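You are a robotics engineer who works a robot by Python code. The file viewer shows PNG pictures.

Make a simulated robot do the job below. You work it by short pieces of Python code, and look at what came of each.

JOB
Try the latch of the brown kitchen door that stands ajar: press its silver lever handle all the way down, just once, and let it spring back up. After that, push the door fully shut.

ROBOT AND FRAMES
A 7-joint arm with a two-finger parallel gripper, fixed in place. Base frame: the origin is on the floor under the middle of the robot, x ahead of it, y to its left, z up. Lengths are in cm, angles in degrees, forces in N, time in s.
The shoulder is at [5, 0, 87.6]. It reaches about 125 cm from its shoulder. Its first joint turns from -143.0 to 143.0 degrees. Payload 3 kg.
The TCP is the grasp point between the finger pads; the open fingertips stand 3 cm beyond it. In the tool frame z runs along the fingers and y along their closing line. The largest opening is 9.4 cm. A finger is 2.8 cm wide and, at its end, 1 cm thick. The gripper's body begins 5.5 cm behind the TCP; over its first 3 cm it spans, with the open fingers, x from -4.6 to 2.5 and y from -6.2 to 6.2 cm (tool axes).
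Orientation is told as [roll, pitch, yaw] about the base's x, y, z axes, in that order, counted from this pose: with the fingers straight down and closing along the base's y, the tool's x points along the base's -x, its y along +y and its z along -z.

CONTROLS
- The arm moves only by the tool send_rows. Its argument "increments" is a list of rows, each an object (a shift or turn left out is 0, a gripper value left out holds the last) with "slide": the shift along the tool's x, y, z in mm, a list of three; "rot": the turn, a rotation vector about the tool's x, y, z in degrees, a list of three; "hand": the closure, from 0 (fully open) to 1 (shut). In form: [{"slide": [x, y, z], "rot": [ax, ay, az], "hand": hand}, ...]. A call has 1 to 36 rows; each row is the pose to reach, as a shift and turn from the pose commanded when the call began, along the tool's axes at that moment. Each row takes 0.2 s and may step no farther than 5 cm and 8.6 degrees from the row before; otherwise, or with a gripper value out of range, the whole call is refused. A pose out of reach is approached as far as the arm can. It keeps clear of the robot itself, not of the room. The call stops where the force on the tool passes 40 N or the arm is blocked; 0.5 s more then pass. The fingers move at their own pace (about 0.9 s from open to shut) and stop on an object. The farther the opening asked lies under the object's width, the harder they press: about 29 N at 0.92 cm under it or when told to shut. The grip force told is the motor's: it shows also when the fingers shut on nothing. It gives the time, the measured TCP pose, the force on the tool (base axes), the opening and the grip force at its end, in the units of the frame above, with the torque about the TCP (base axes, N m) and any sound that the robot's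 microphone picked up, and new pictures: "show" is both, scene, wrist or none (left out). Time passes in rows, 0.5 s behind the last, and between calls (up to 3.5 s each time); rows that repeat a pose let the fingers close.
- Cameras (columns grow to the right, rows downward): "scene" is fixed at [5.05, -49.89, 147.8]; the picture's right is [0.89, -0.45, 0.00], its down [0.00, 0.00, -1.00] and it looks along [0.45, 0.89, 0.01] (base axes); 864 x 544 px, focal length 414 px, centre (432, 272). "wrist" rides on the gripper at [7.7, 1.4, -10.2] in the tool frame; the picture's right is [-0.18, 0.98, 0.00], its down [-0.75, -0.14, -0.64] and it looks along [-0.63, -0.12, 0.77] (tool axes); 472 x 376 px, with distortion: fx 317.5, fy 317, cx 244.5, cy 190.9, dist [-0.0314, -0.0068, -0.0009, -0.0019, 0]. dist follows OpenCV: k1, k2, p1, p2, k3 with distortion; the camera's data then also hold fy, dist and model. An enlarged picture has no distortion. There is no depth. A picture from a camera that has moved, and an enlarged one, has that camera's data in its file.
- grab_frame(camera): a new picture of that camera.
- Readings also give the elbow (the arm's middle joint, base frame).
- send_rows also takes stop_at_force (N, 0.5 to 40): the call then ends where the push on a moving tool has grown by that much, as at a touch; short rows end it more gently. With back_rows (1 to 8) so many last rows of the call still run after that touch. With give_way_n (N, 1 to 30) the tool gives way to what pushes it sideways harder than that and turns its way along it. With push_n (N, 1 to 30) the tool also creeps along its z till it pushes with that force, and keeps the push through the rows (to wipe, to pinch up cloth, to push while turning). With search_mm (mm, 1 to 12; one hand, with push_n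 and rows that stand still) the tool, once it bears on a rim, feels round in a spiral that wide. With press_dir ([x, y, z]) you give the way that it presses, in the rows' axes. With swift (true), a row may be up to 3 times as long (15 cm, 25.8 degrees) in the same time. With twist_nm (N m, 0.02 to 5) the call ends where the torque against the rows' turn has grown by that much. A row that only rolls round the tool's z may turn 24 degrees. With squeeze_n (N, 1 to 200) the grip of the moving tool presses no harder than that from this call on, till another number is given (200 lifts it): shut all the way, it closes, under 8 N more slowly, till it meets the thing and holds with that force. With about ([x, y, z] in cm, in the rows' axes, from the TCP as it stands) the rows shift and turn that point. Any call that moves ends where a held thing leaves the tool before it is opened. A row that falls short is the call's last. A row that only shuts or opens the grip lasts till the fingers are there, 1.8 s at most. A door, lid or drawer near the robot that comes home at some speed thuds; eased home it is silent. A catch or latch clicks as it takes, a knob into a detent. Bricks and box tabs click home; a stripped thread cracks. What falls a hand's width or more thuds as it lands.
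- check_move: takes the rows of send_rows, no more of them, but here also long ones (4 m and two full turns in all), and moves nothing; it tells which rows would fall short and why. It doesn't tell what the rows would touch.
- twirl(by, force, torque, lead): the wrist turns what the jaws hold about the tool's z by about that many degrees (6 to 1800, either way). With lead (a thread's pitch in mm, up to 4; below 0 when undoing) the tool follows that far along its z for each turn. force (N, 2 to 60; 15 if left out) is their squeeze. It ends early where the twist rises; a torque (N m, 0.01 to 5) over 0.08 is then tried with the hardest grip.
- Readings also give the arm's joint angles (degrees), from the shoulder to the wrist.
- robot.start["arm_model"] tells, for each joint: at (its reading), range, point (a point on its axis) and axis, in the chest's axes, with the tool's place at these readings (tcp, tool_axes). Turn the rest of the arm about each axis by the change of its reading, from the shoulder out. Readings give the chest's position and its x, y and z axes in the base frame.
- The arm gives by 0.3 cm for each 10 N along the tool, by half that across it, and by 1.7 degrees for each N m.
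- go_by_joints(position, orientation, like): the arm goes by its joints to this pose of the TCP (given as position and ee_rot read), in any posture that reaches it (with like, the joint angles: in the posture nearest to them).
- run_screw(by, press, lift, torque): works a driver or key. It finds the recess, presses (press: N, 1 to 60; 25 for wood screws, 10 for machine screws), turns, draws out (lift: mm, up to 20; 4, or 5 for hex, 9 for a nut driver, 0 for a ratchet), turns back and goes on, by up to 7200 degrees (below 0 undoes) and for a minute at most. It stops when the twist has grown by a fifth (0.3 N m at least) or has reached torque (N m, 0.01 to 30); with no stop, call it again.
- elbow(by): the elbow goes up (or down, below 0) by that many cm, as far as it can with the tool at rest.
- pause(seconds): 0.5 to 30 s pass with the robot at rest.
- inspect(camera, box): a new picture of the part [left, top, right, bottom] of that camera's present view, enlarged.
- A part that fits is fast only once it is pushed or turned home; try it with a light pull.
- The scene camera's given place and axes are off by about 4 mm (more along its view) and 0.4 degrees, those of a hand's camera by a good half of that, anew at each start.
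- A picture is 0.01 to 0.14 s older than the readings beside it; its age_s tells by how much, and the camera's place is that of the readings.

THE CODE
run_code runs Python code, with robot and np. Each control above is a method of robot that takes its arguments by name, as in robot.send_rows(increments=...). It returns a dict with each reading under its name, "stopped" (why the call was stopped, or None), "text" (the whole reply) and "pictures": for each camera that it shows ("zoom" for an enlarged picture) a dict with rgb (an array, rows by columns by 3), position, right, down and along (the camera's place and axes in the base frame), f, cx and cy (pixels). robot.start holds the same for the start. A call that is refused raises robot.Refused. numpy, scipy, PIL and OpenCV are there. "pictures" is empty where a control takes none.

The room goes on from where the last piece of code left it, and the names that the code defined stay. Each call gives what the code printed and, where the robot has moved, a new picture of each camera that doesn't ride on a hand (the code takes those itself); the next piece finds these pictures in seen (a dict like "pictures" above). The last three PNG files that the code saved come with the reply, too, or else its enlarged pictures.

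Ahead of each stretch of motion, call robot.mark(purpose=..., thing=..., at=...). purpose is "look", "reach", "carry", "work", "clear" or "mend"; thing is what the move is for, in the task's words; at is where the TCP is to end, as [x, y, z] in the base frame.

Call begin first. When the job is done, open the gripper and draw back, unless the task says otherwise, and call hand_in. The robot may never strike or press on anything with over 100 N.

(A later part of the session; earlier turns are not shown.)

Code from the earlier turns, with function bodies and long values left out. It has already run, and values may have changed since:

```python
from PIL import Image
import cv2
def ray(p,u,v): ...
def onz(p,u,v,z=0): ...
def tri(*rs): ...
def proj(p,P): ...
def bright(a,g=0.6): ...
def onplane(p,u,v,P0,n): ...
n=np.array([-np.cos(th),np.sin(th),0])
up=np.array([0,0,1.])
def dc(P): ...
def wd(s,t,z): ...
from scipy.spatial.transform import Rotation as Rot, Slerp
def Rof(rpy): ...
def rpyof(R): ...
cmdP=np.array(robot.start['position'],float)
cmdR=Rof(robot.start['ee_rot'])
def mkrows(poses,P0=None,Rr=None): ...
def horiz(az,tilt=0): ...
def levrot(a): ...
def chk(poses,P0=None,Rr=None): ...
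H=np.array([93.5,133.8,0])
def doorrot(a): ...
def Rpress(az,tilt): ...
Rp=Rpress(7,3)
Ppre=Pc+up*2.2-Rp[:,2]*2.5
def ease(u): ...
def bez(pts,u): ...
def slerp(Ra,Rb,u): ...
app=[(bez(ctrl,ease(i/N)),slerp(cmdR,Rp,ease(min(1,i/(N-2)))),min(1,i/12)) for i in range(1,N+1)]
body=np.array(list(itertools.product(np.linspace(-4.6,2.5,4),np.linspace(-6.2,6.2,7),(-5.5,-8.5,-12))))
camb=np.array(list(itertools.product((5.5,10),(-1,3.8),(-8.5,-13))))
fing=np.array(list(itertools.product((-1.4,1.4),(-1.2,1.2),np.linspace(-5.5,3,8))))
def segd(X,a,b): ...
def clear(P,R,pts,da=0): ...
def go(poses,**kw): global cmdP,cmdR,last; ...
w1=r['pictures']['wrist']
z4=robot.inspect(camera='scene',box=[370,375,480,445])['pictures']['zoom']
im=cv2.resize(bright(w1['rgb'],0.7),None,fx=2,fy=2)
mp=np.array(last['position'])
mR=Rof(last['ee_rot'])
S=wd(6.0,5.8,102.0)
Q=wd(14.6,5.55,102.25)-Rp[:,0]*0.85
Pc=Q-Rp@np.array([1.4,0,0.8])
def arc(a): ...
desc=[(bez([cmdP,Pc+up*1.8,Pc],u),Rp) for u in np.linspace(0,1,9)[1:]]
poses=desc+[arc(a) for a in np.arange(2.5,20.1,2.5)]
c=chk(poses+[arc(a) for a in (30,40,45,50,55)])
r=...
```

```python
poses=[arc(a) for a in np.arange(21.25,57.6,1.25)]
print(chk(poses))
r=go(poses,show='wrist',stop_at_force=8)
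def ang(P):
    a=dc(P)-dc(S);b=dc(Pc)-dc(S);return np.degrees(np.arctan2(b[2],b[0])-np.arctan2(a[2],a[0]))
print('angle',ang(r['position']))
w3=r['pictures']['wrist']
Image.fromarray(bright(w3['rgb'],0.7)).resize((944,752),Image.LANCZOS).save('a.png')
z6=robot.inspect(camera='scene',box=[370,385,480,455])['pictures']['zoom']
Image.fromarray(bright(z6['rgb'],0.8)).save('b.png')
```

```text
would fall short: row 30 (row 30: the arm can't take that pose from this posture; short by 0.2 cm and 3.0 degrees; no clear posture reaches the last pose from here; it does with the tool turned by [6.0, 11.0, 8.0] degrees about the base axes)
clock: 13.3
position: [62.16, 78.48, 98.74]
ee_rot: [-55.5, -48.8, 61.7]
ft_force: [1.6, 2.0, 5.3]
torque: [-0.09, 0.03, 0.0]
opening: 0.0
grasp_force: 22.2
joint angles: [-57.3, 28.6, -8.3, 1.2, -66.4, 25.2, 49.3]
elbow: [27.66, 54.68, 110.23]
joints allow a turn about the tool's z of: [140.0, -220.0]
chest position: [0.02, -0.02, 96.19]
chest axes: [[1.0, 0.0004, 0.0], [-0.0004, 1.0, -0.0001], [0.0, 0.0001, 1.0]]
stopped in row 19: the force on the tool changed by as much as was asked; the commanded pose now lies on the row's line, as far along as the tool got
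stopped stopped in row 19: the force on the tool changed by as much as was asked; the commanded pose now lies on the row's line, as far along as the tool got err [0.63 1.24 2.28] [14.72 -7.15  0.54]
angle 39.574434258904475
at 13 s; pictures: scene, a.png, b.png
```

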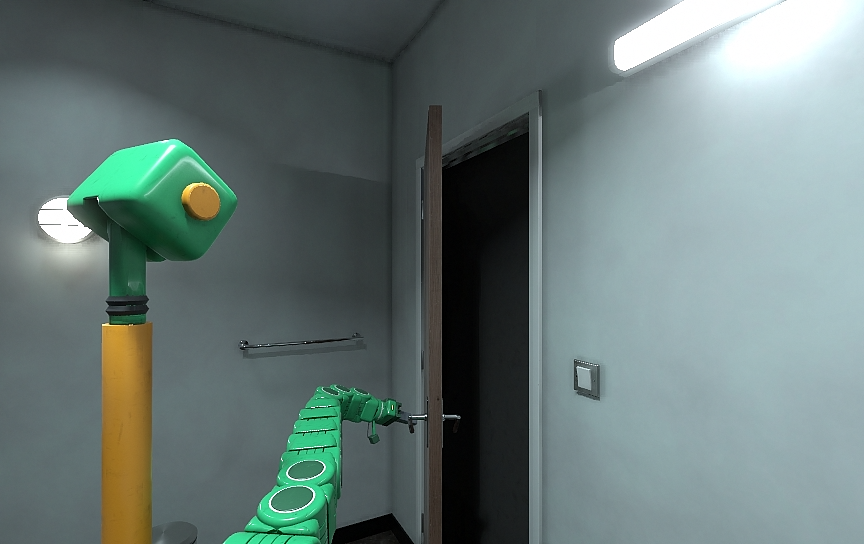

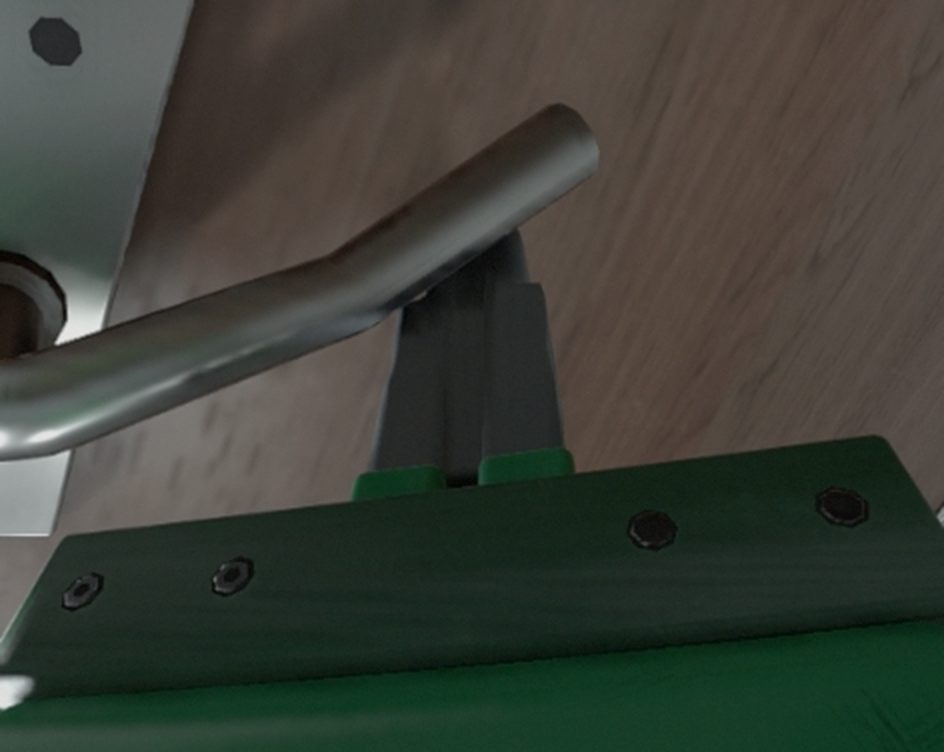

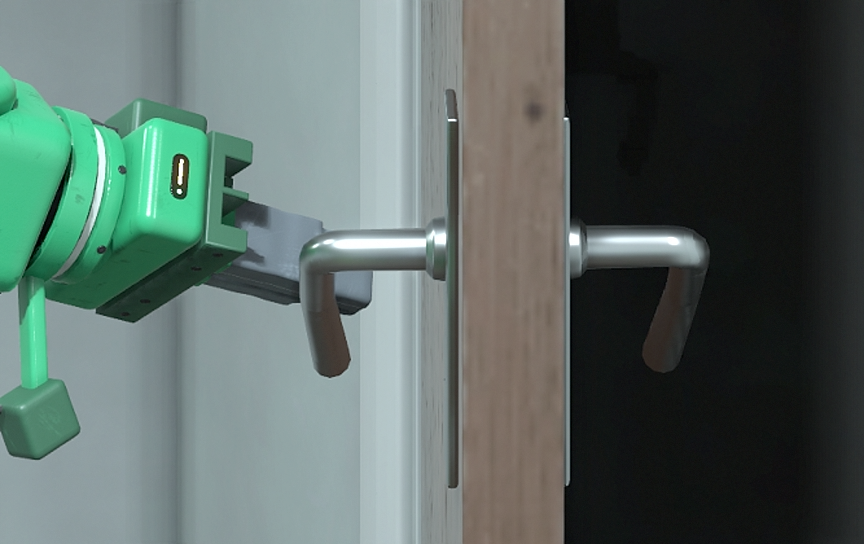

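```python
Pup=Pc+up*4.0-n*1.2
poses=[arc(a) for a in (37,32,25,18,11,5,0)]+[(Pc+up*1.3,Rp),(Pc+up*2.6-n*0.3,Rp),(Pc+up*3.6-n*0.8,Rp),(Pup,Rp)]
print(chk(poses),[clear(p[0],p[1],body) for p in poses[-4:]],[clear(p[0],p[1],fing) for p in poses[-2:]],clear(Pup,Rp,camb))
robot.mark(purpose='clear',thing='silver lever handle',at=Pup.tolist())
r=go(poses,show='wrist')
w4=r['pictures']['wrist']
Image.fromarray(bright(w4['rgb'],0.7)).resize((944,752),Image.LANCZOS).save('a.png')
z7=robot.inspect(camera='scene',box=[370,375,480,445])['pictures']['zoom']
Image.fromarray(bright(z7['rgb'],0.8)).save('b.png')
```

```text
every row is in reach [(np.float64(7.3), np.float64(1.4)), (np.float64(7.0), np.float64(2.2)), (np.float64(6.5), np.float64(2.9)), (np.float64(6.1), np.float64(3.2))] [(np.float64(2.1), np.float64(3.8)), (np.float64(1.7), np.float64(4.2))] (np.float64(11.9), np.float64(5.3))
clock: 15.8
position: [63.41, 78.19, 108.55]
ee_rot: [41.1, -86.7, -34.5]
ft_force: [-0.2, 0.0, 0.8]
torque: [-0.01, 0.0, -0.02]
opening: 0.0
grasp_force: 22.8
joint angles: [-36.6, 27.3, -21.8, 2.5, -82.9, 24.2, 95.7]
elbow: [29.89, 50.15, 111.62]
joints allow a turn about the tool's z of: [110.0, -280.0]
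chest position: [0.03, -0.02, 96.19]
chest axes: [[1.0, 0.0004, -0.0001], [-0.0004, 1.0, -0.0001], [0.0001, 0.0001, 1.0]]
heard: thud
stopped None err [ 0.1  -0.04  0.02] [ 0.6   0.01 -0.41]
at 16 s; pictures: scene, a.png, b.png
```

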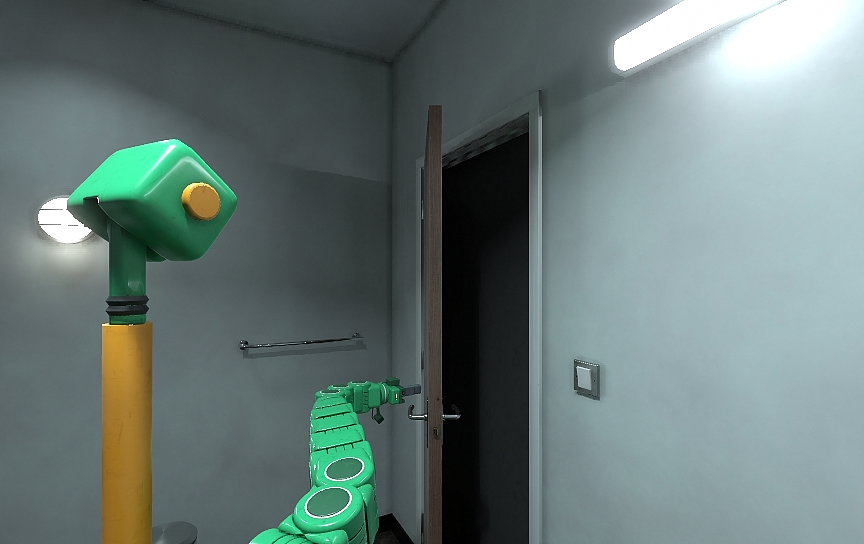

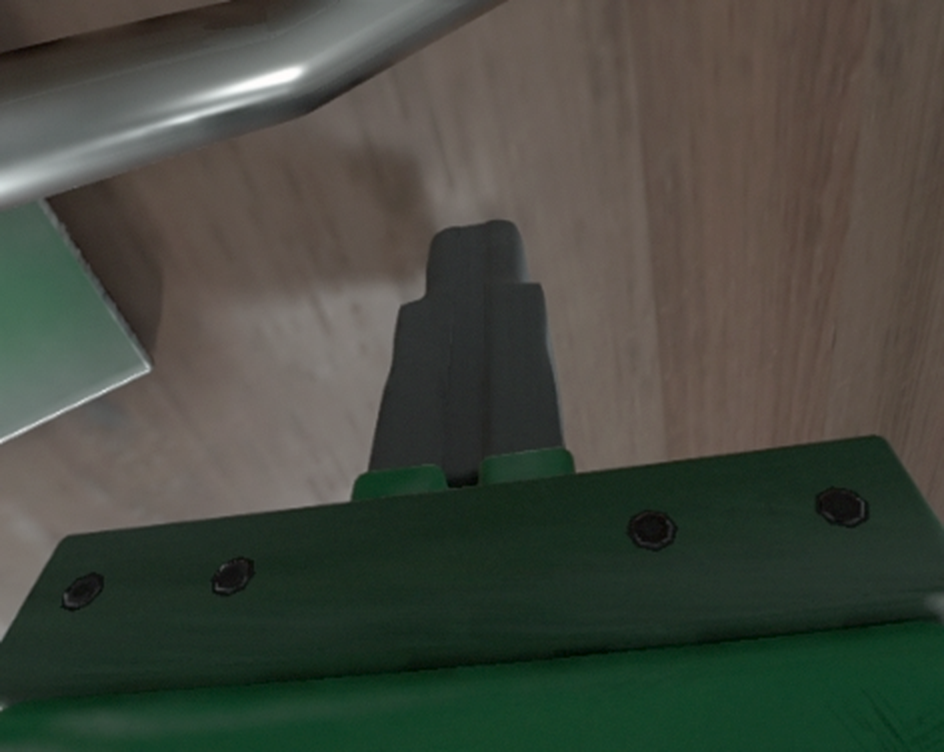

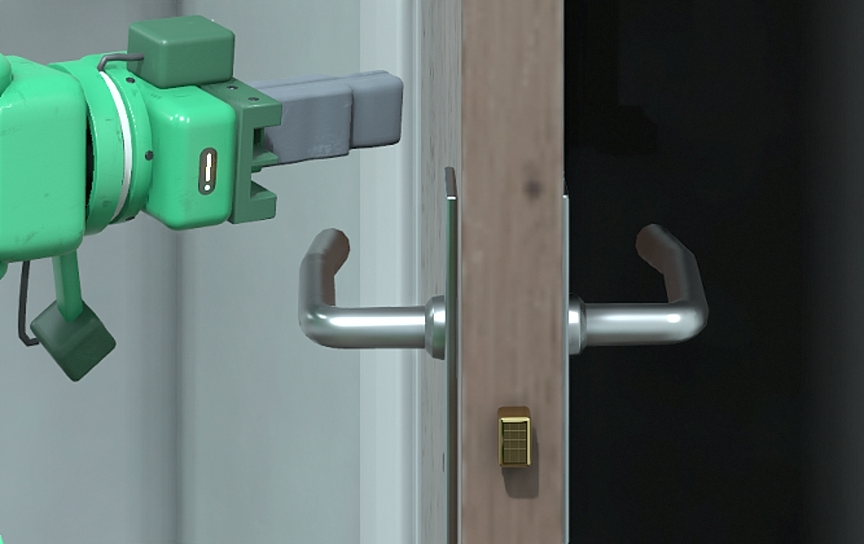

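```python
tip=np.array([0,0,3.])
Tn=cmdP+Rp@tip;sT,tT,zT=dc(Tn);print(sT,tT,zT)
rad=np.linalg.norm((Tn-H)[:2])
T0=wd(sT,0.45,zT)
def push(a,R=None):
    R=Rp if R is None else R
    return (H+doorrot(a)@(T0-H)-R@tip,R)
a0=-np.degrees((tT-0.45)/rad)
v=np.array([.4,.45,.45,.45,.5,.6,.75,.9,1.1,1.25,1.4,1.4,1.4,1.4,1.4,1.4,1.4,1.35,1.25,1.15,1.05,.95,.85,.75,.65,.55,.45,.35])
aa=a0+np.cumsum(v)/v.sum()*(20.5-a0)
poses=[push(a) for a in aa]
c=chk(poses+[push(a) for a in (23,24.7,26,27)]);print(c,poses[-1][0],push(24.7)[0])
print([(clear(*push(a),body,a),clear(*push(a),camb,a)) for a in (0,10,24.7)])
if 'every row' in c:
    robot.mark(purpose='work',thing='brown kitchen door',at=push(24.7)[0].tolist())
    r=go(poses,show='wrist')
    w5=r['pictures']['wrist']
    Image.fromarray(bright(w5['rgb'],0.7)).resize((944,752),Image.LANCZOS).save('a.png')
    z8=robot.inspect(camera='scene',box=[440,360,580,450])['pictures']['zoom']
    Image.fromarray(bright(z8['rgb'],0.8)).save('b.png')
```

```text
15.756037632359002 2.3630248732434094 108.39895482461138
would fall short: row 21, 22, 23, 24, 25, 26, 27, 28, 29, 30, 31, 32 (row 21: the arm can't take that pose from this posture; short by 0.6 cm and 0.0 degrees; no clear posture reaches the last pose from here) [ 86.27  72.06 108.53] [ 90.78  71.91 108.53]
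[((np.float64(4.2), np.float64(3.2)), (np.float64(10.0), np.float64(3.5))), ((np.float64(5.8), np.float64(3.2)), (np.float64(11.0), np.float64(4.5))), ((np.float64(7.9), np.float64(3.8)), (np.float64(12.0), np.float64(5.4)))]
at 16 s; pictures: scene
```

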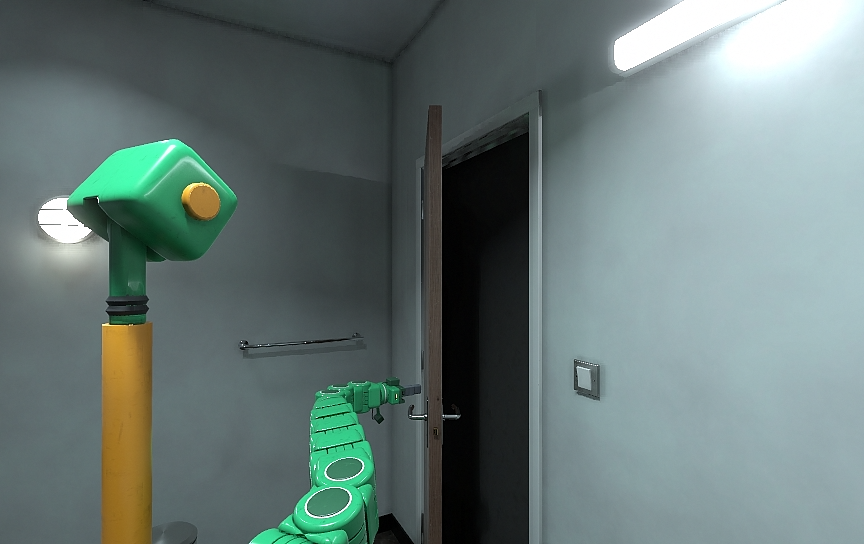

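```python
for s_,z_ in ((sT,zT),(13,zT),(11,zT)):
    for k in (0.7,1.0):
        T_=wd(s_,0.45,z_)
        ps=[]
        for a in (0,5,10,15,20,23,24.7,26,27,28):
            R=doorrot(a*k)@Rp;ps.append((H+doorrot(a)@(T_-H)-R@tip,R))
        print(s_,k,chk(ps)[:150])
```

```text
15.756037632359002 0.7 would fall short: row 7, 8, 9, 10 (row 7: the arm can't take that pose from this posture; short by 2.0 cm and 1.0 degrees; no clear posture reaches th
15.756037632359002 1.0 would fall short: row 7, 8, 9, 10 (row 7: the arm can't take that pose from this posture; short by 0.7 cm and 1.0 degrees; no clear posture reaches th
13 0.7 would fall short: row 8, 9, 10 (row 8: the arm can't take that pose from this posture; short by 0.6 cm and 0.0 degrees; no clear posture reaches the l
13 1.0 would fall short: row 9, 10 (row 9: the arm can't take that pose from this posture; short by 1.0 cm and 1.0 degrees; no clear posture reaches the last
11 0.7 would fall short: row 10 (row 10: the arm can't take that pose from this posture; short by 1.1 cm and 1.0 degrees; no clear posture reaches the last p
11 1.0 would fall short: row 10 (row 10: the arm can't take that pose from this posture; short by 1.2 cm and 1.0 degrees; no clear posture reaches the last p
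at 16 s; pictures: scene
```

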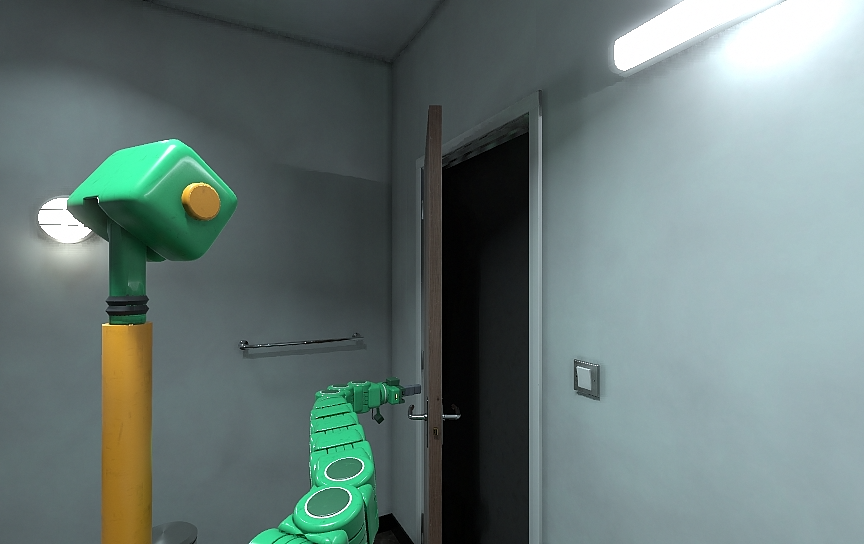

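```python
for s_,z_ in ((10,zT),(8.5,110.5),(7,110.5)):
    for k,tl in ((0.8,0),(1.0,0),(0.9,8)):
        T_=wd(s_,0.45,z_)
        ps=[]
        for a in (0,5,10,15,20,24.7,26,27,28,29,30,31):
            R=doorrot(a*k)@Rpress(7,3+tl*a/25);ps.append((H+doorrot(a)@(T_-H)-R@tip,R))
        print(s_,k,tl,chk(ps)[:110],clear(*ps[0],camb),clear(*ps[5],camb,24.7),clear(*ps[5],body,24.7))
```

```text
10 0.8 0 would fall short: row 9, 10, 11, 12 (row 9: the arm can't take that pose from this posture; short by 0.6 cm an (np.float64(10.0), np.float64(4.3)) (np.float64(10.5), np.float64(4.4)) (np.float64(5.0), np.float64(3.8))
10 1.0 0 would fall short: row 9, 10, 11, 12 (row 9: the arm can't take that pose from this posture; short by 0.6 cm an (np.float64(10.0), np.float64(4.3)) (np.float64(10.0), np.float64(4.3)) (np.float64(4.2), np.float64(3.8))
10 0.9 8 would fall short: row 9, 10, 11, 12 (row 9: the arm can't take that pose from this posture; short by 0.7 cm an (np.float64(10.0), np.float64(4.3)) (np.float64(10.9), np.float64(5.3)) (np.float64(3.9), np.float64(4.7))
8.5 0.8 0 would fall short: row 10, 11, 12 (row 10: the arm can't take that pose from this posture; short by 0.9 cm and  (np.float64(10.0), np.float64(5.4)) (np.float64(10.5), np.float64(5.3)) (np.float64(5.1), np.float64(6.0))
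8.5 1.0 0 would fall short: row 10, 11, 12 (row 10: the arm can't take that pose from this posture; short by 1.3 cm and  (np.float64(10.0), np.float64(5.4)) (np.float64(10.0), np.float64(5.4)) (np.float64(4.4), np.float64(6.0))
8.5 0.9 8 would fall short: row 10, 11, 12 (row 10: the arm can't take that pose from this posture; short by 1.2 cm and  (np.float64(10.0), np.float64(5.4)) (np.float64(10.9), np.float64(6.2)) (np.float64(4.1), np.float64(7.0))
7 0.8 0 would fall short: row 11, 12 (row 11: the arm can't take that pose from this posture; short by 1.1 cm and 1.0  (np.float64(10.0), np.float64(6.3)) (np.float64(10.5), np.float64(6.2)) (np.float64(5.5), np.float64(6.3))
7 1.0 0 would fall short: row 11, 12 (row 11: the arm can't take that pose from this posture; short by 0.6 cm and 1.0  (np.float64(10.0), np.float64(6.3)) (np.float64(10.0), np.float64(6.3)) (np.float64(5.0), np.float64(6.4))
7 0.9 8 would fall short: row 10, 11, 12 (row 10: the arm can't take that pose from this posture; short by 0.3 cm and  (np.float64(10.0), np.float64(6.3)) (np.float64(10.9), np.float64(7.1)) (np.float64(4.7), np.float64(7.4))
at 16 s; pictures: scene
```

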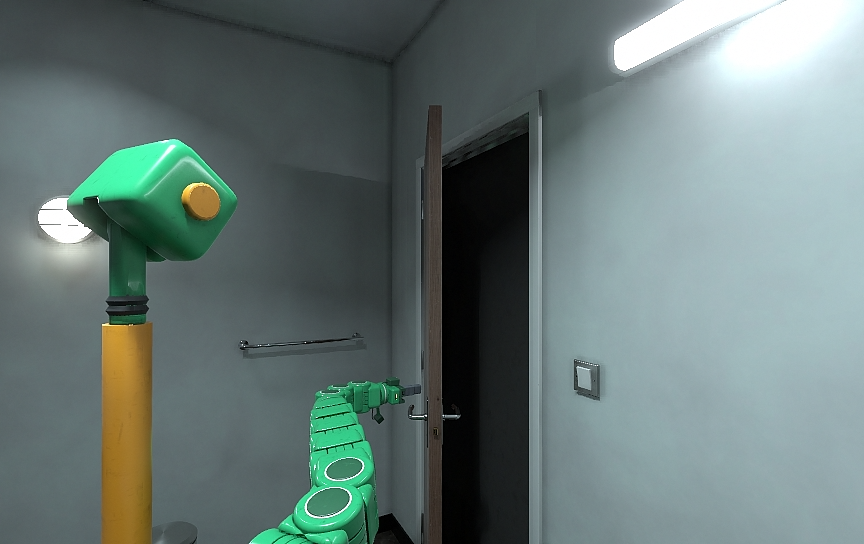

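```python
T0=wd(8.5,0.45,110.5)
def push(a):
    R=doorrot(max(a,0)*0.85)@Rp
    return (H+doorrot(a)@(T0-H)-R@tip,R)
Pa=push(-0.5)[0]
reach=[(bez([cmdP,Pa+n*1.4,Pa],u),Rp) for u in (0.08,0.22,0.4,0.6,0.8,1.0)]
v=np.array([.3,.3,.35,.45,.6,.75,.9,1.05,1.15,1.2,1.2,1.2,1.2,1.2,1.15,1.1,1.05,1.0,.9,.8,.7,.6,.5,.4,.3])
aa=-0.5+np.cumsum(v)/v.sum()*(20.5+0.5)
poses=[push(a) for a in aa]
c=chk(reach+poses+[push(a) for a in (23,24.7,26,27)]);print(c)
if 'every row' in c:
    robot.mark(purpose='reach',thing='brown kitchen door',at=Pa.tolist())
    r=go(reach)
    if not r['stopped']:
        robot.mark(purpose='work',thing='brown kitchen door',at=push(24.7)[0].tolist())
        r=go(poses,show='wrist')
        w5=r['pictures']['wrist']
        Image.fromarray(bright(w5['rgb'],0.7)).resize((944,752),Image.LANCZOS).save('a.png')
    z8=robot.inspect(camera='scene',box=[440,360,580,450])['pictures']['zoom']
    Image.fromarray(bright(z8['rgb'],0.8)).save('b.png')
```

```text
every row is in reach
clock: 17.3
position: [61.53, 70.96, 110.64]
ee_rot: [43.3, -86.7, -36.3]
ft_force: [-0.2, -0.2, -0.3]
torque: [-0.03, -0.03, 0.01]
opening: 0.0
grasp_force: 22.3
joint angles: [-27.9, 19.6, -28.9, 9.7, -68.4, 21.9, 111.8]
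elbow: [25.38, 45.22, 119.56]
joints allow a turn about the tool's z of: [70.0, -290.0]
chest position: [0.03, -0.02, 96.19]
chest axes: [[1.0, 0.0004, -0.0001], [-0.0004, 1.0, -0.0001], [0.0001, 0.0001, 1.0]]
stopped None err [ 0.06 -0.13  0.01] [ 0.7  -0.07 -0.02]
clock: 22.9
position: [85.9, 63.73, 110.63]
ee_rot: [37.6, -87.1, -13.5]
ft_force: [0.1, 0.4, 1.0]
torque: [-0.03, -0.01, 0.02]
opening: 0.0
grasp_force: 22.7
joint angles: [-9.4, 23.7, -23.6, 6.1, -91.1, 9.8, 110.3]
elbow: [46.42, 34.15, 116.54]
joints allow a turn about the tool's z of: [130.0, -310.0]
chest position: [0.03, -0.02, 96.19]
chest axes: [[1.0, 0.0004, -0.0001], [-0.0004, 1.0, -0.0001], [0.0001, 0.0001, 1.0]]
stopped None err [-0.09 -0.22 -0.  ] [ 0.28 -0.15 -0.33]
at 23 s; pictures: scene, a.png, b.png
```

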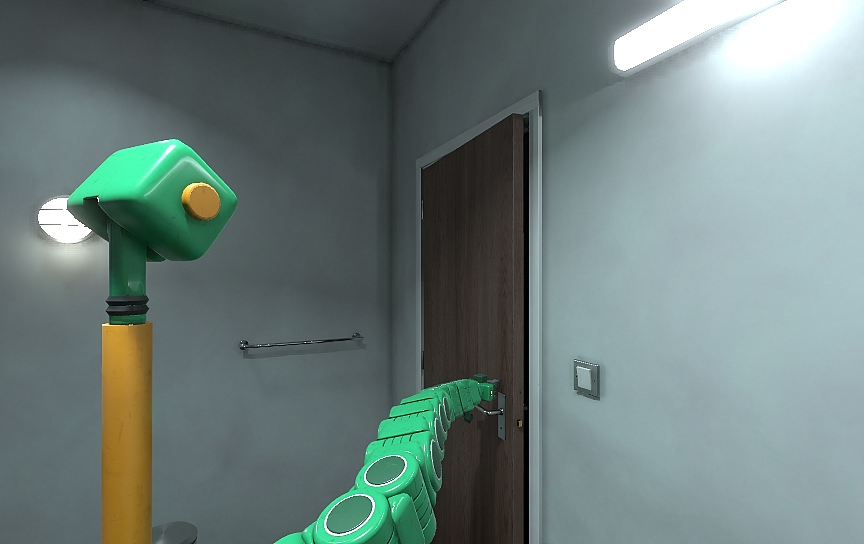

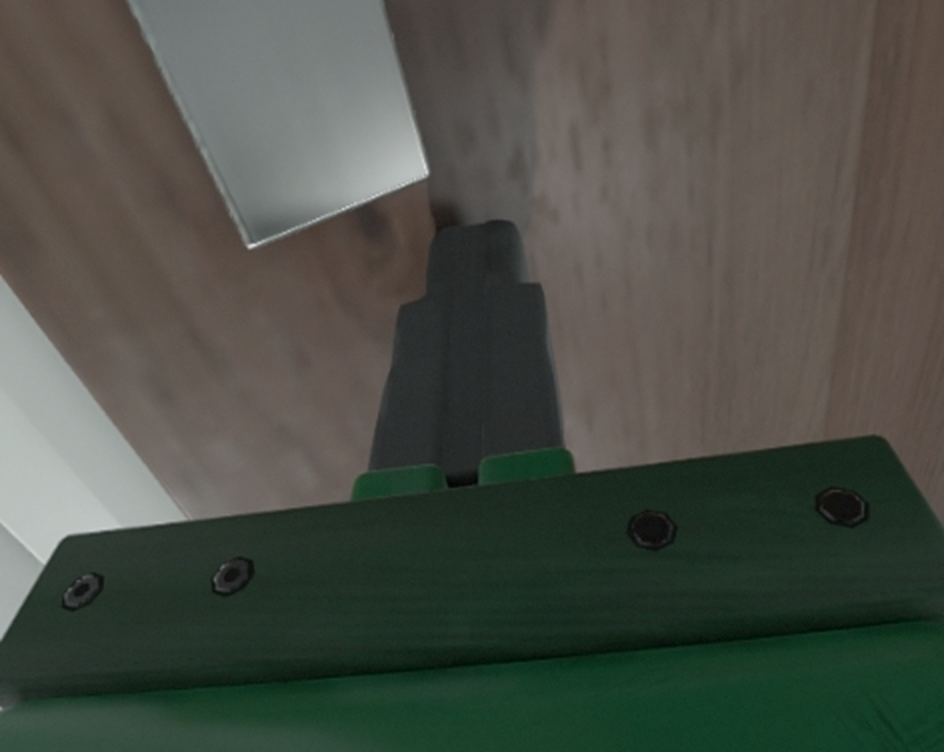

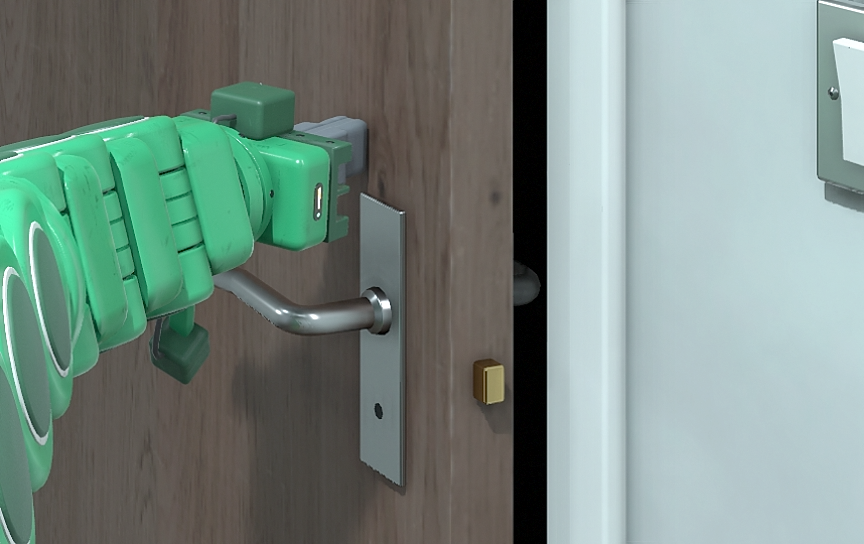

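```python
aa=list(np.arange(20.85,23.0,0.35))+list(np.arange(23.15,27.6,0.2))
poses=[push(a) for a in aa]
print(len(poses),chk(poses))
r=go(poses,show='wrist',stop_at_force=18)
print('tip',np.array(r['position'])+Rof(r['ee_rot'])@tip)
w6=r['pictures']['wrist']
Image.fromarray(bright(w6['rgb'],0.7)).resize((944,752),Image.LANCZOS).save('a.png')
z9=robot.inspect(camera='scene',box=[440,360,580,450])['pictures']['zoom']
Image.fromarray(bright(z9['rgb'],0.8)).save('b.png')
z10=robot.inspect(camera='scene',box=[390,80,570,200])['pictures']['zoom']
Image.fromarray(bright(z10['rgb'],0.7)).save('c.png')
```

```text
30 every row is in reach
clock: 26.7
position: [90.25, 63.49, 110.65]
ee_rot: [45.8, -87.1, -18.0]
ft_force: [-2.3, -0.4, 1.2]
torque: [0.05, -0.04, -0.03]
opening: 0.0
grasp_force: 22.1
joint angles: [-12.6, 25.8, -18.8, 4.0, -92.7, 7.1, 103.9]
elbow: [49.96, 33.3, 114.15]
joints allow a turn about the tool's z of: [150.0, -320.0]
chest position: [0.03, -0.02, 96.19]
chest axes: [[1.0, 0.0004, 0.0], [-0.0004, 1.0, -0.0001], [0.0, 0.0001, 1.0]]
stopped in row 17: the force on the tool changed by as much as was asked; the commanded pose now lies on the row's line, as far along as the tool got
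stopped stopped in row 17: the force on the tool changed by as much as was asked; the commanded pose now lies on the row's line, as far along as the tool got err [-4.34 -0.11  0.02] [ 0.7  -0.22 -2.64]
tip [ 92.9   64.89 110.54]
at 27 s; pictures: scene, a.png, b.png, c.png
```

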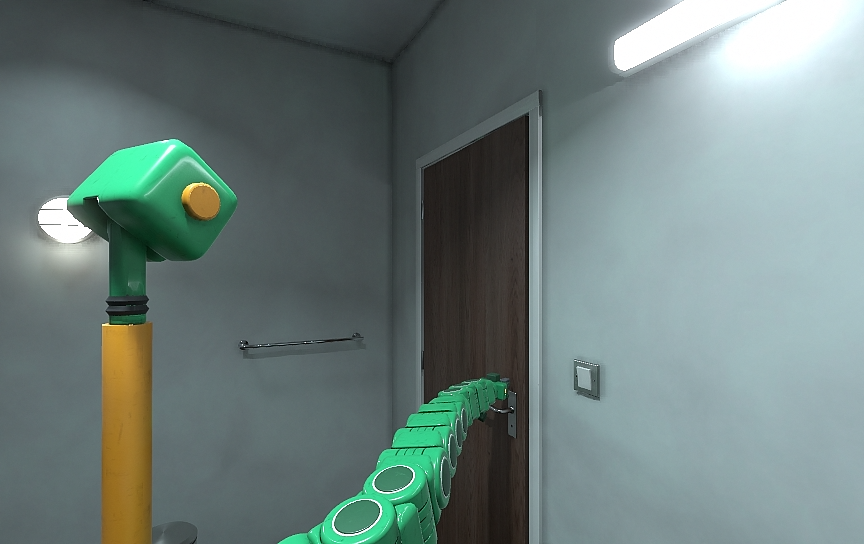

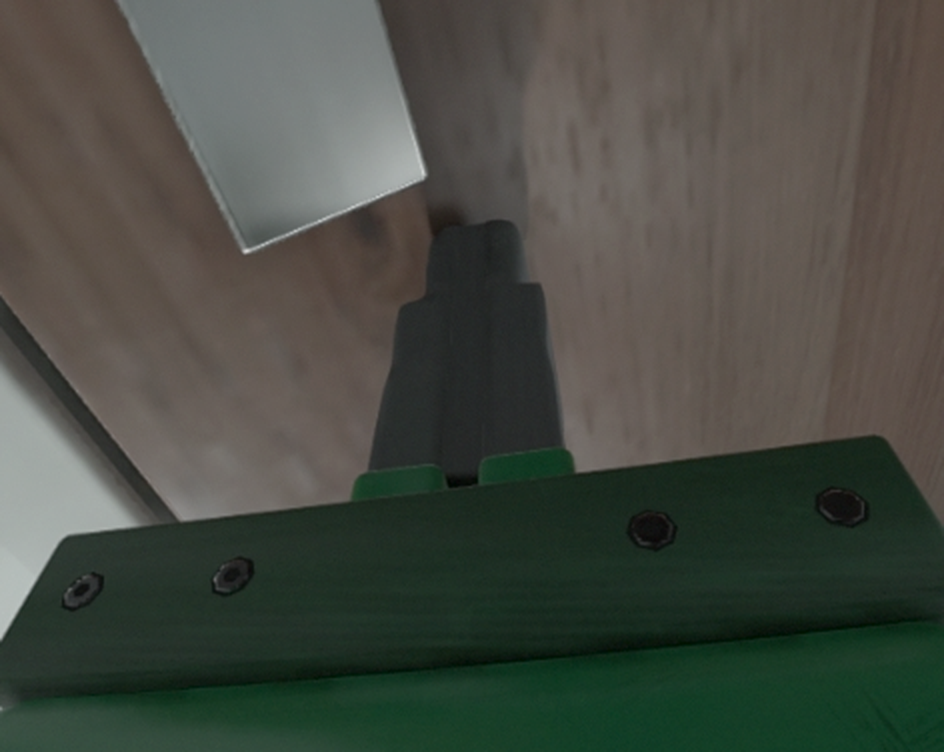

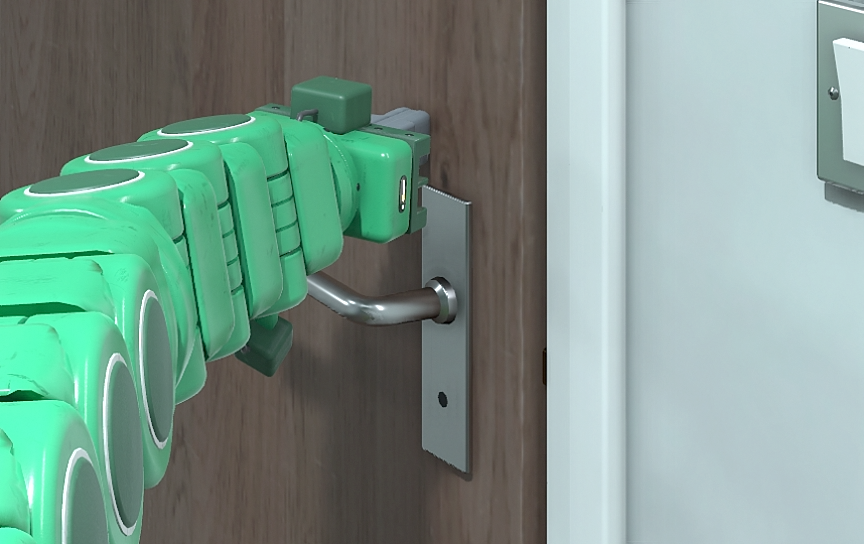

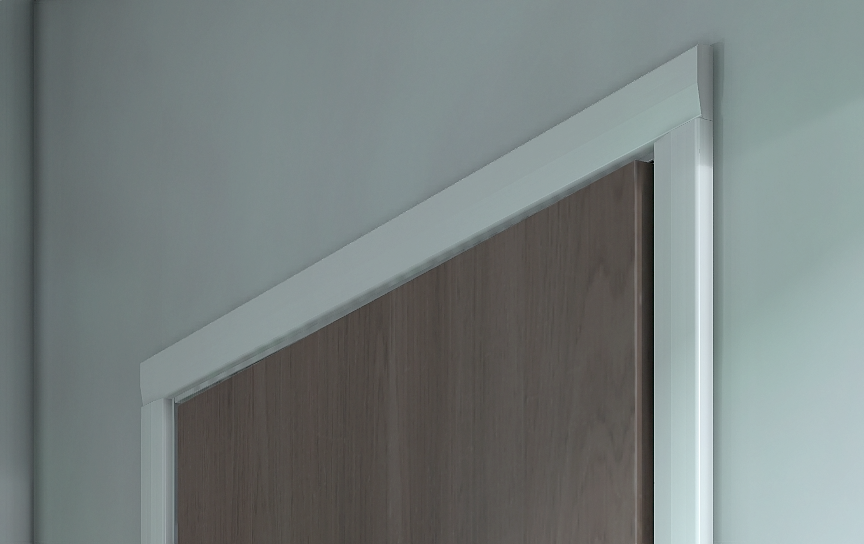

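```python
za=robot.inspect(camera='scene',box=[495,400,555,438])['pictures']['zoom']
Image.fromarray(bright(za['rgb'],0.6)).save('a.png')
zb=robot.inspect(camera='scene',box=[485,98,555,142])['pictures']['zoom']
Image.fromarray(bright(zb['rgb'],0.6)).save('b.png')
zc=robot.inspect(camera='scene',box=[405,140,475,184])['pictures']['zoom']
Image.fromarray(bright(zc['rgb'],0.6)).save('c.png')
A=onz(z10,635,160,199.65);B=onz(z10,178,403,199.65);print(A,B,np.degrees(np.arctan2(B[0]-A[0],B[1]-A[1])))
zt=onplane(z10,697,44,[93.4,0,0],[1,0,0])[2]
A=onz(z10,697,44,zt);B=onz(z10,140,362,zt);print(A,B,np.degrees(np.arctan2(B[0]-A[0],B[1]-A[1])))
```

```text
[ 93.28  56.49 199.65] [ 94.04 133.36 199.65] 0.5611861077953191
[ 93.4   50.07 205.5 ] [ 92.45 139.79 205.5 ] -0.6077158034909511
at 27 s; pictures: a.png, b.png, c.png
```

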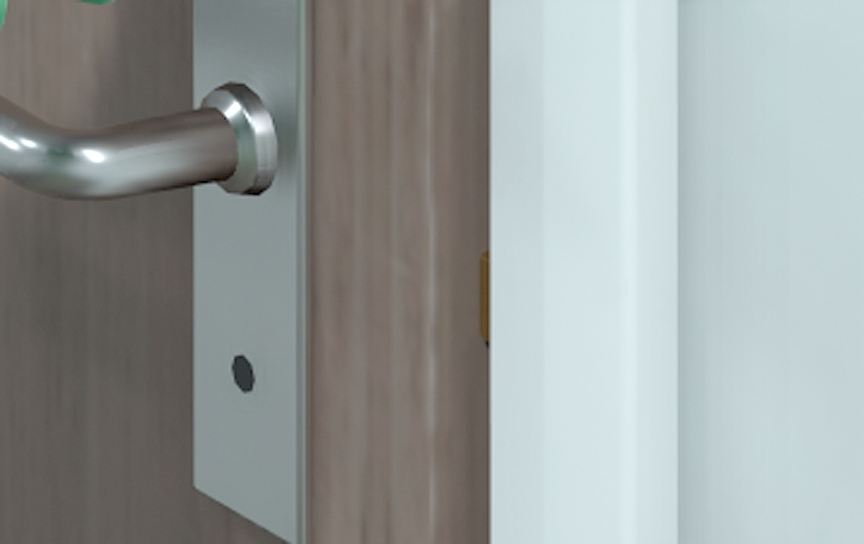

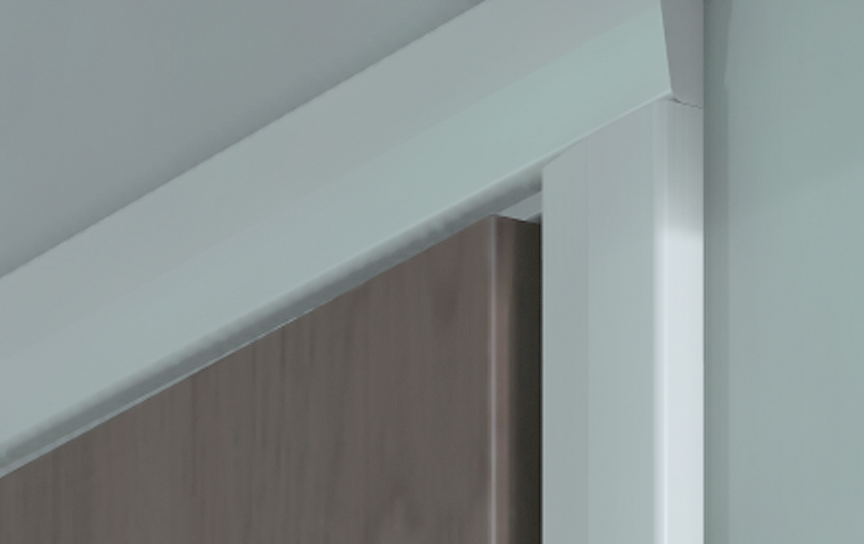

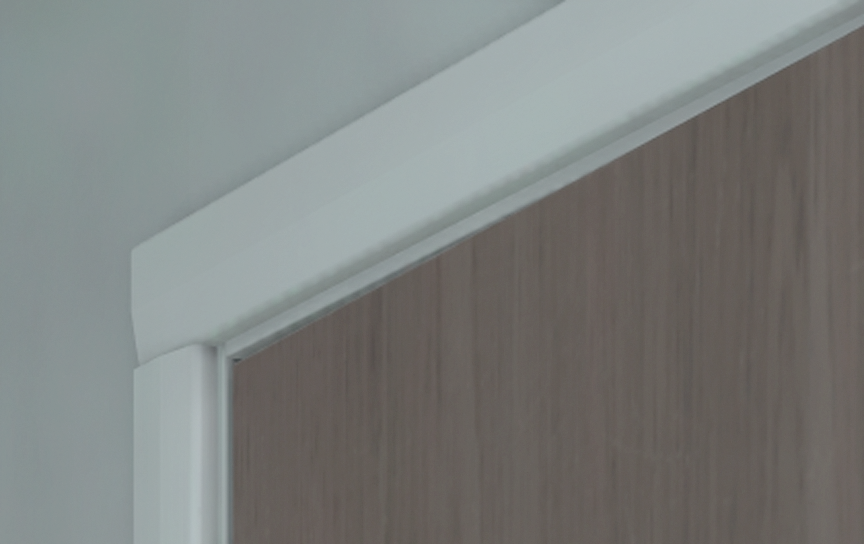

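```python
off=cmdP-push(23.95)[0];print(off)
poses=[(push(a)[0]+off,push(a)[1]) for a in np.arange(24.15,27.0,0.18)]
print(len(poses),chk(poses))
robot.mark(purpose='work',thing='brown kitchen door',at=push(25.1)[0].tolist())
r=go(poses,show='wrist',stop_at_force=35)
print('tip',np.array(r['position'])+Rof(r['ee_rot'])@tip)
w6=r['pictures']['wrist']
Image.fromarray(bright(w6['rgb'],0.7)).resize((944,752),Image.LANCZOS).save('a.png')
z9=robot.inspect(camera='scene',box=[440,360,580,450])['pictures']['zoom']
Image.fromarray(bright(z9['rgb'],0.8)).save('b.png')
z10=robot.inspect(camera='scene',box=[390,80,570,200])['pictures']['zoom']
Image.fromarray(bright(z10['rgb'],0.7)).save('c.png')
```

```text
[ 0.06 -0.16  0.02]
16 every row is in reach
clock: 29.3
position: [90.93, 63.41, 110.68]
ee_rot: [27.2, -87.1, 1.4]
ft_force: [-4.1, 0.1, -0.9]
torque: [0.02, -0.07, 0.03]
opening: 0.0
grasp_force: 22.8
joint angles: [-14.1, 25.9, -17.3, 4.0, -92.2, 6.4, 101.7]
elbow: [50.83, 33.06, 114.08]
joints allow a turn about the tool's z of: [150.0, -320.0]
chest position: [0.03, -0.02, 96.19]
chest axes: [[1.0, 0.0004, -0.0001], [-0.0004, 1.0, -0.0001], [0.0001, 0.0001, 1.0]]
stopped in row 10: the force on the tool changed by as much as was asked; the commanded pose now lies on the row's line, as far along as the tool got
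stopped stopped in row 10: the force on the tool changed by as much as was asked; the commanded pose now lies on the row's line, as far along as the tool got err [-2.86 -0.02  0.03] [-0.23 -0.1  -1.22]
tip [ 93.56  64.85 110.55]
at 29 s; pictures: scene, a.png, b.png, c.png
```

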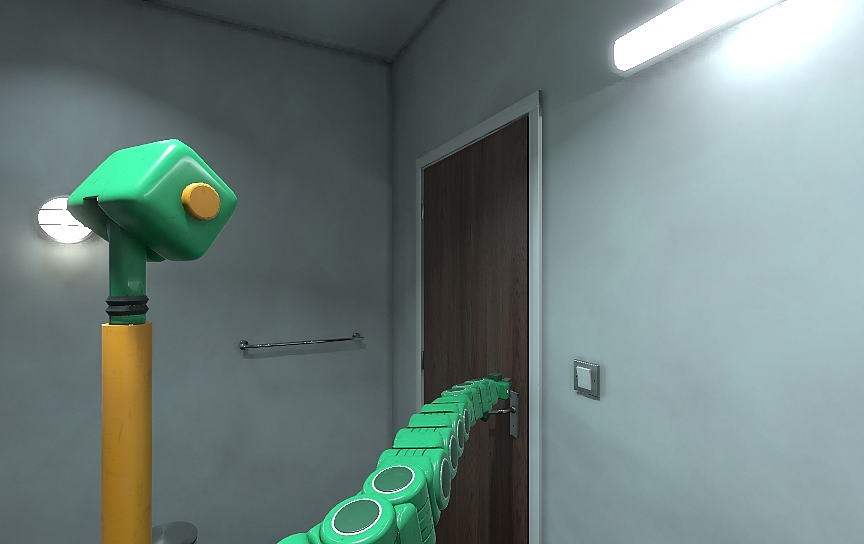

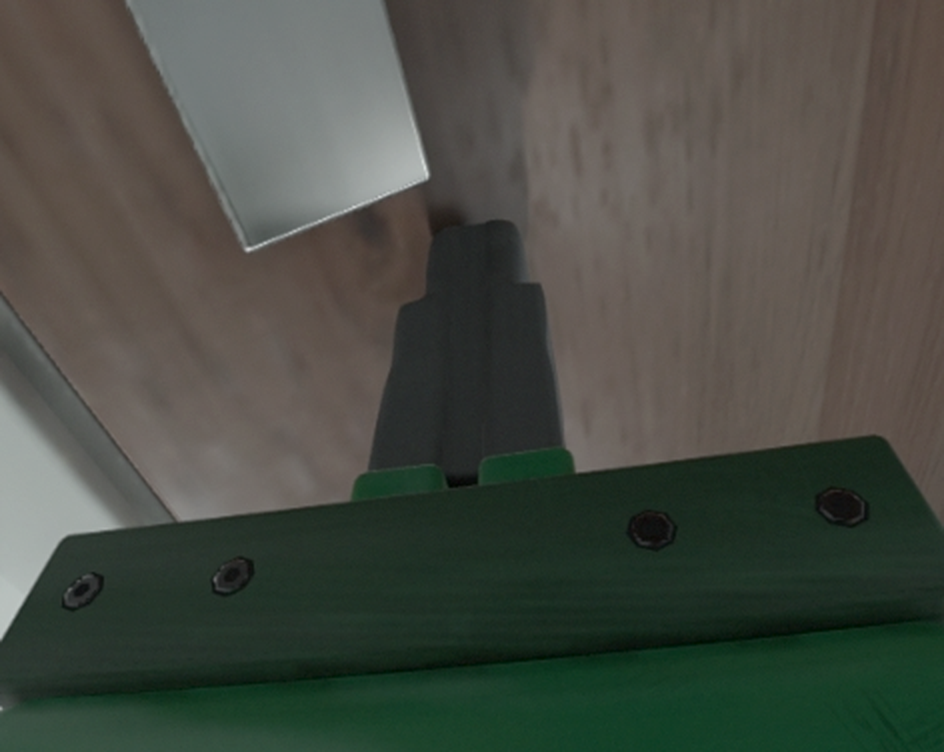

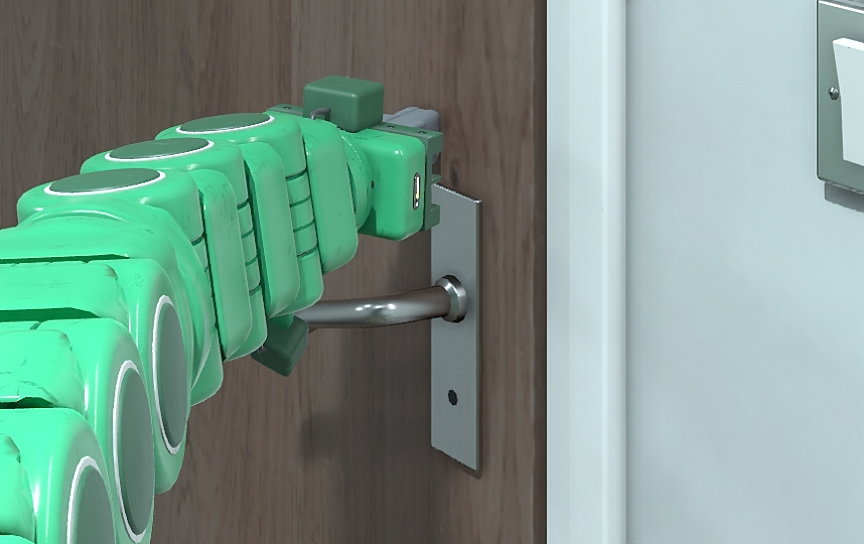

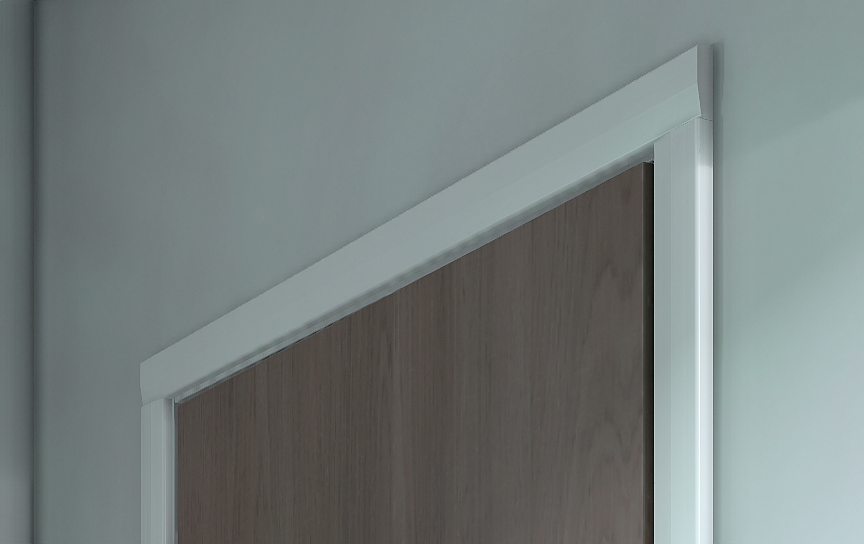

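```python
A=onz(z10,643.5,162,199.65);B=onz(z10,178,403,199.65);print(A,B,np.degrees(np.arctan2(B[0]-A[0],B[1]-A[1])))
print('clear',clear(cmdP,cmdR,camb,24.5),clear(cmdP,cmdR,body,24.5))
za=robot.inspect(camera='scene',box=[470,385,545,432])['pictures']['zoom']
im=bright(za['rgb'],0.6).copy()
for la,col in ((0,(255,0,0)),(20,(255,255,0)),(40,(0,255,255))):
    for q in [(6,5.8,102.0),(9,5.85,102.2),(12,5.85,102.4),(15,5.5,102.15),(17.4,5.3,101.9)]:
        P=S+levrot(la)@(wd(*q)-S);P=H+doorrot(24.5)@(P-H);u=proj(za,P);cv2.circle(im,(int(u[0]),int(u[1])),4,col,-1)
Image.fromarray(im).save('a.png')
wz2=robot.inspect(camera='wrist',box=[0,130,160,280])['pictures']['zoom']
Image.fromarray(bright(wz2['rgb'],0.7)).save('b.png')
```

```text
[ 94.08  56.5  199.65] [ 94.04 133.36 199.65] -0.029803997714036422
clear (np.float64(10.3), np.float64(5.4)) (np.float64(4.8), np.float64(6.0))
at 29 s; pictures: a.png, b.png
```

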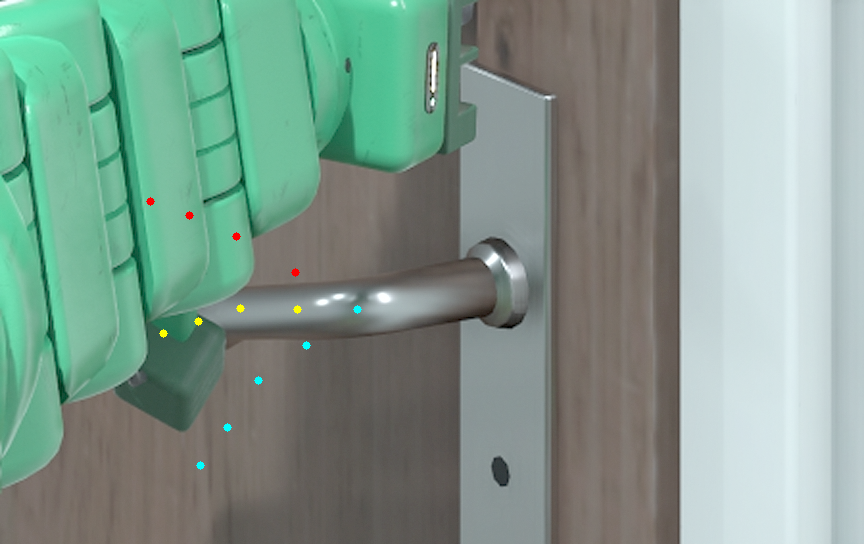

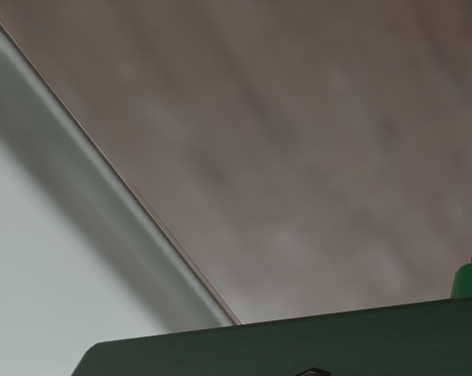

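```python
an=24.52
off=cmdP-push(an)[0];print(off)
poses=[(push(a)[0]+off,push(a)[1]) for a in an+np.array([0.35,0.7,1.05,1.4,1.72])]
print(poses[-1][0]-cmdP,chk(poses))
robot.mark(purpose='work',thing='brown kitchen door',at=push(25.15)[0].tolist())
r=go(poses,show='wrist')
print('tip',np.array(r['position'])+Rof(r['ee_rot'])@tip)
w6=r['pictures']['wrist']
Image.fromarray(bright(w6['rgb'],0.7)).resize((944,752),Image.LANCZOS).save('a.png')
z9=robot.inspect(camera='scene',box=[440,360,580,450])['pictures']['zoom']
Image.fromarray(bright(z9['rgb'],0.8)).save('b.png')
z10=robot.inspect(camera='scene',box=[390,80,570,200])['pictures']['zoom']
Image.fromarray(bright(z10['rgb'],0.7)).save('c.png')
```

```text
[ 0.04 -0.21  0.05]
[ 2.1  -0.03  0.  ] every row is in reach
clock: 30.5
position: [90.85, 63.6, 110.75]
ee_rot: [37.8, -87.1, -9.4]
ft_force: [0.1, -0.7, -0.9]
torque: [0.0, 0.03, 0.07]
opening: 0.0
grasp_force: 0.1
joint angles: [-13.8, 26.2, -17.5, 3.6, -91.5, 6.5, 100.9]
elbow: [50.89, 32.95, 113.86]
joints allow a turn about the tool's z of: [150.0, -320.0]
chest position: [0.03, -0.02, 96.19]
chest axes: [[1.0, 0.0004, -0.0001], [-0.0004, 1.0, -0.0001], [0.0001, 0.0001, 1.0]]
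heard: click, thud
stops so far: 1, the hardest at 43 N
stopped in row 4: the force on the tool passed its limit at 43 N (the readings are from after the stop); the commanded pose is now the measured one
stopped stopped in row 4: the force on the tool passed its limit at 43 N (the readings are from after the stop); the commanded pose is now the measured one err [-2.18  0.22  0.07] [ 0.3  -0.13 -0.91]
tip [ 93.49  65.03 110.63]
at 31 s; hardest force stop 43 N; pictures: scene, a.png, b.png, c.png
```

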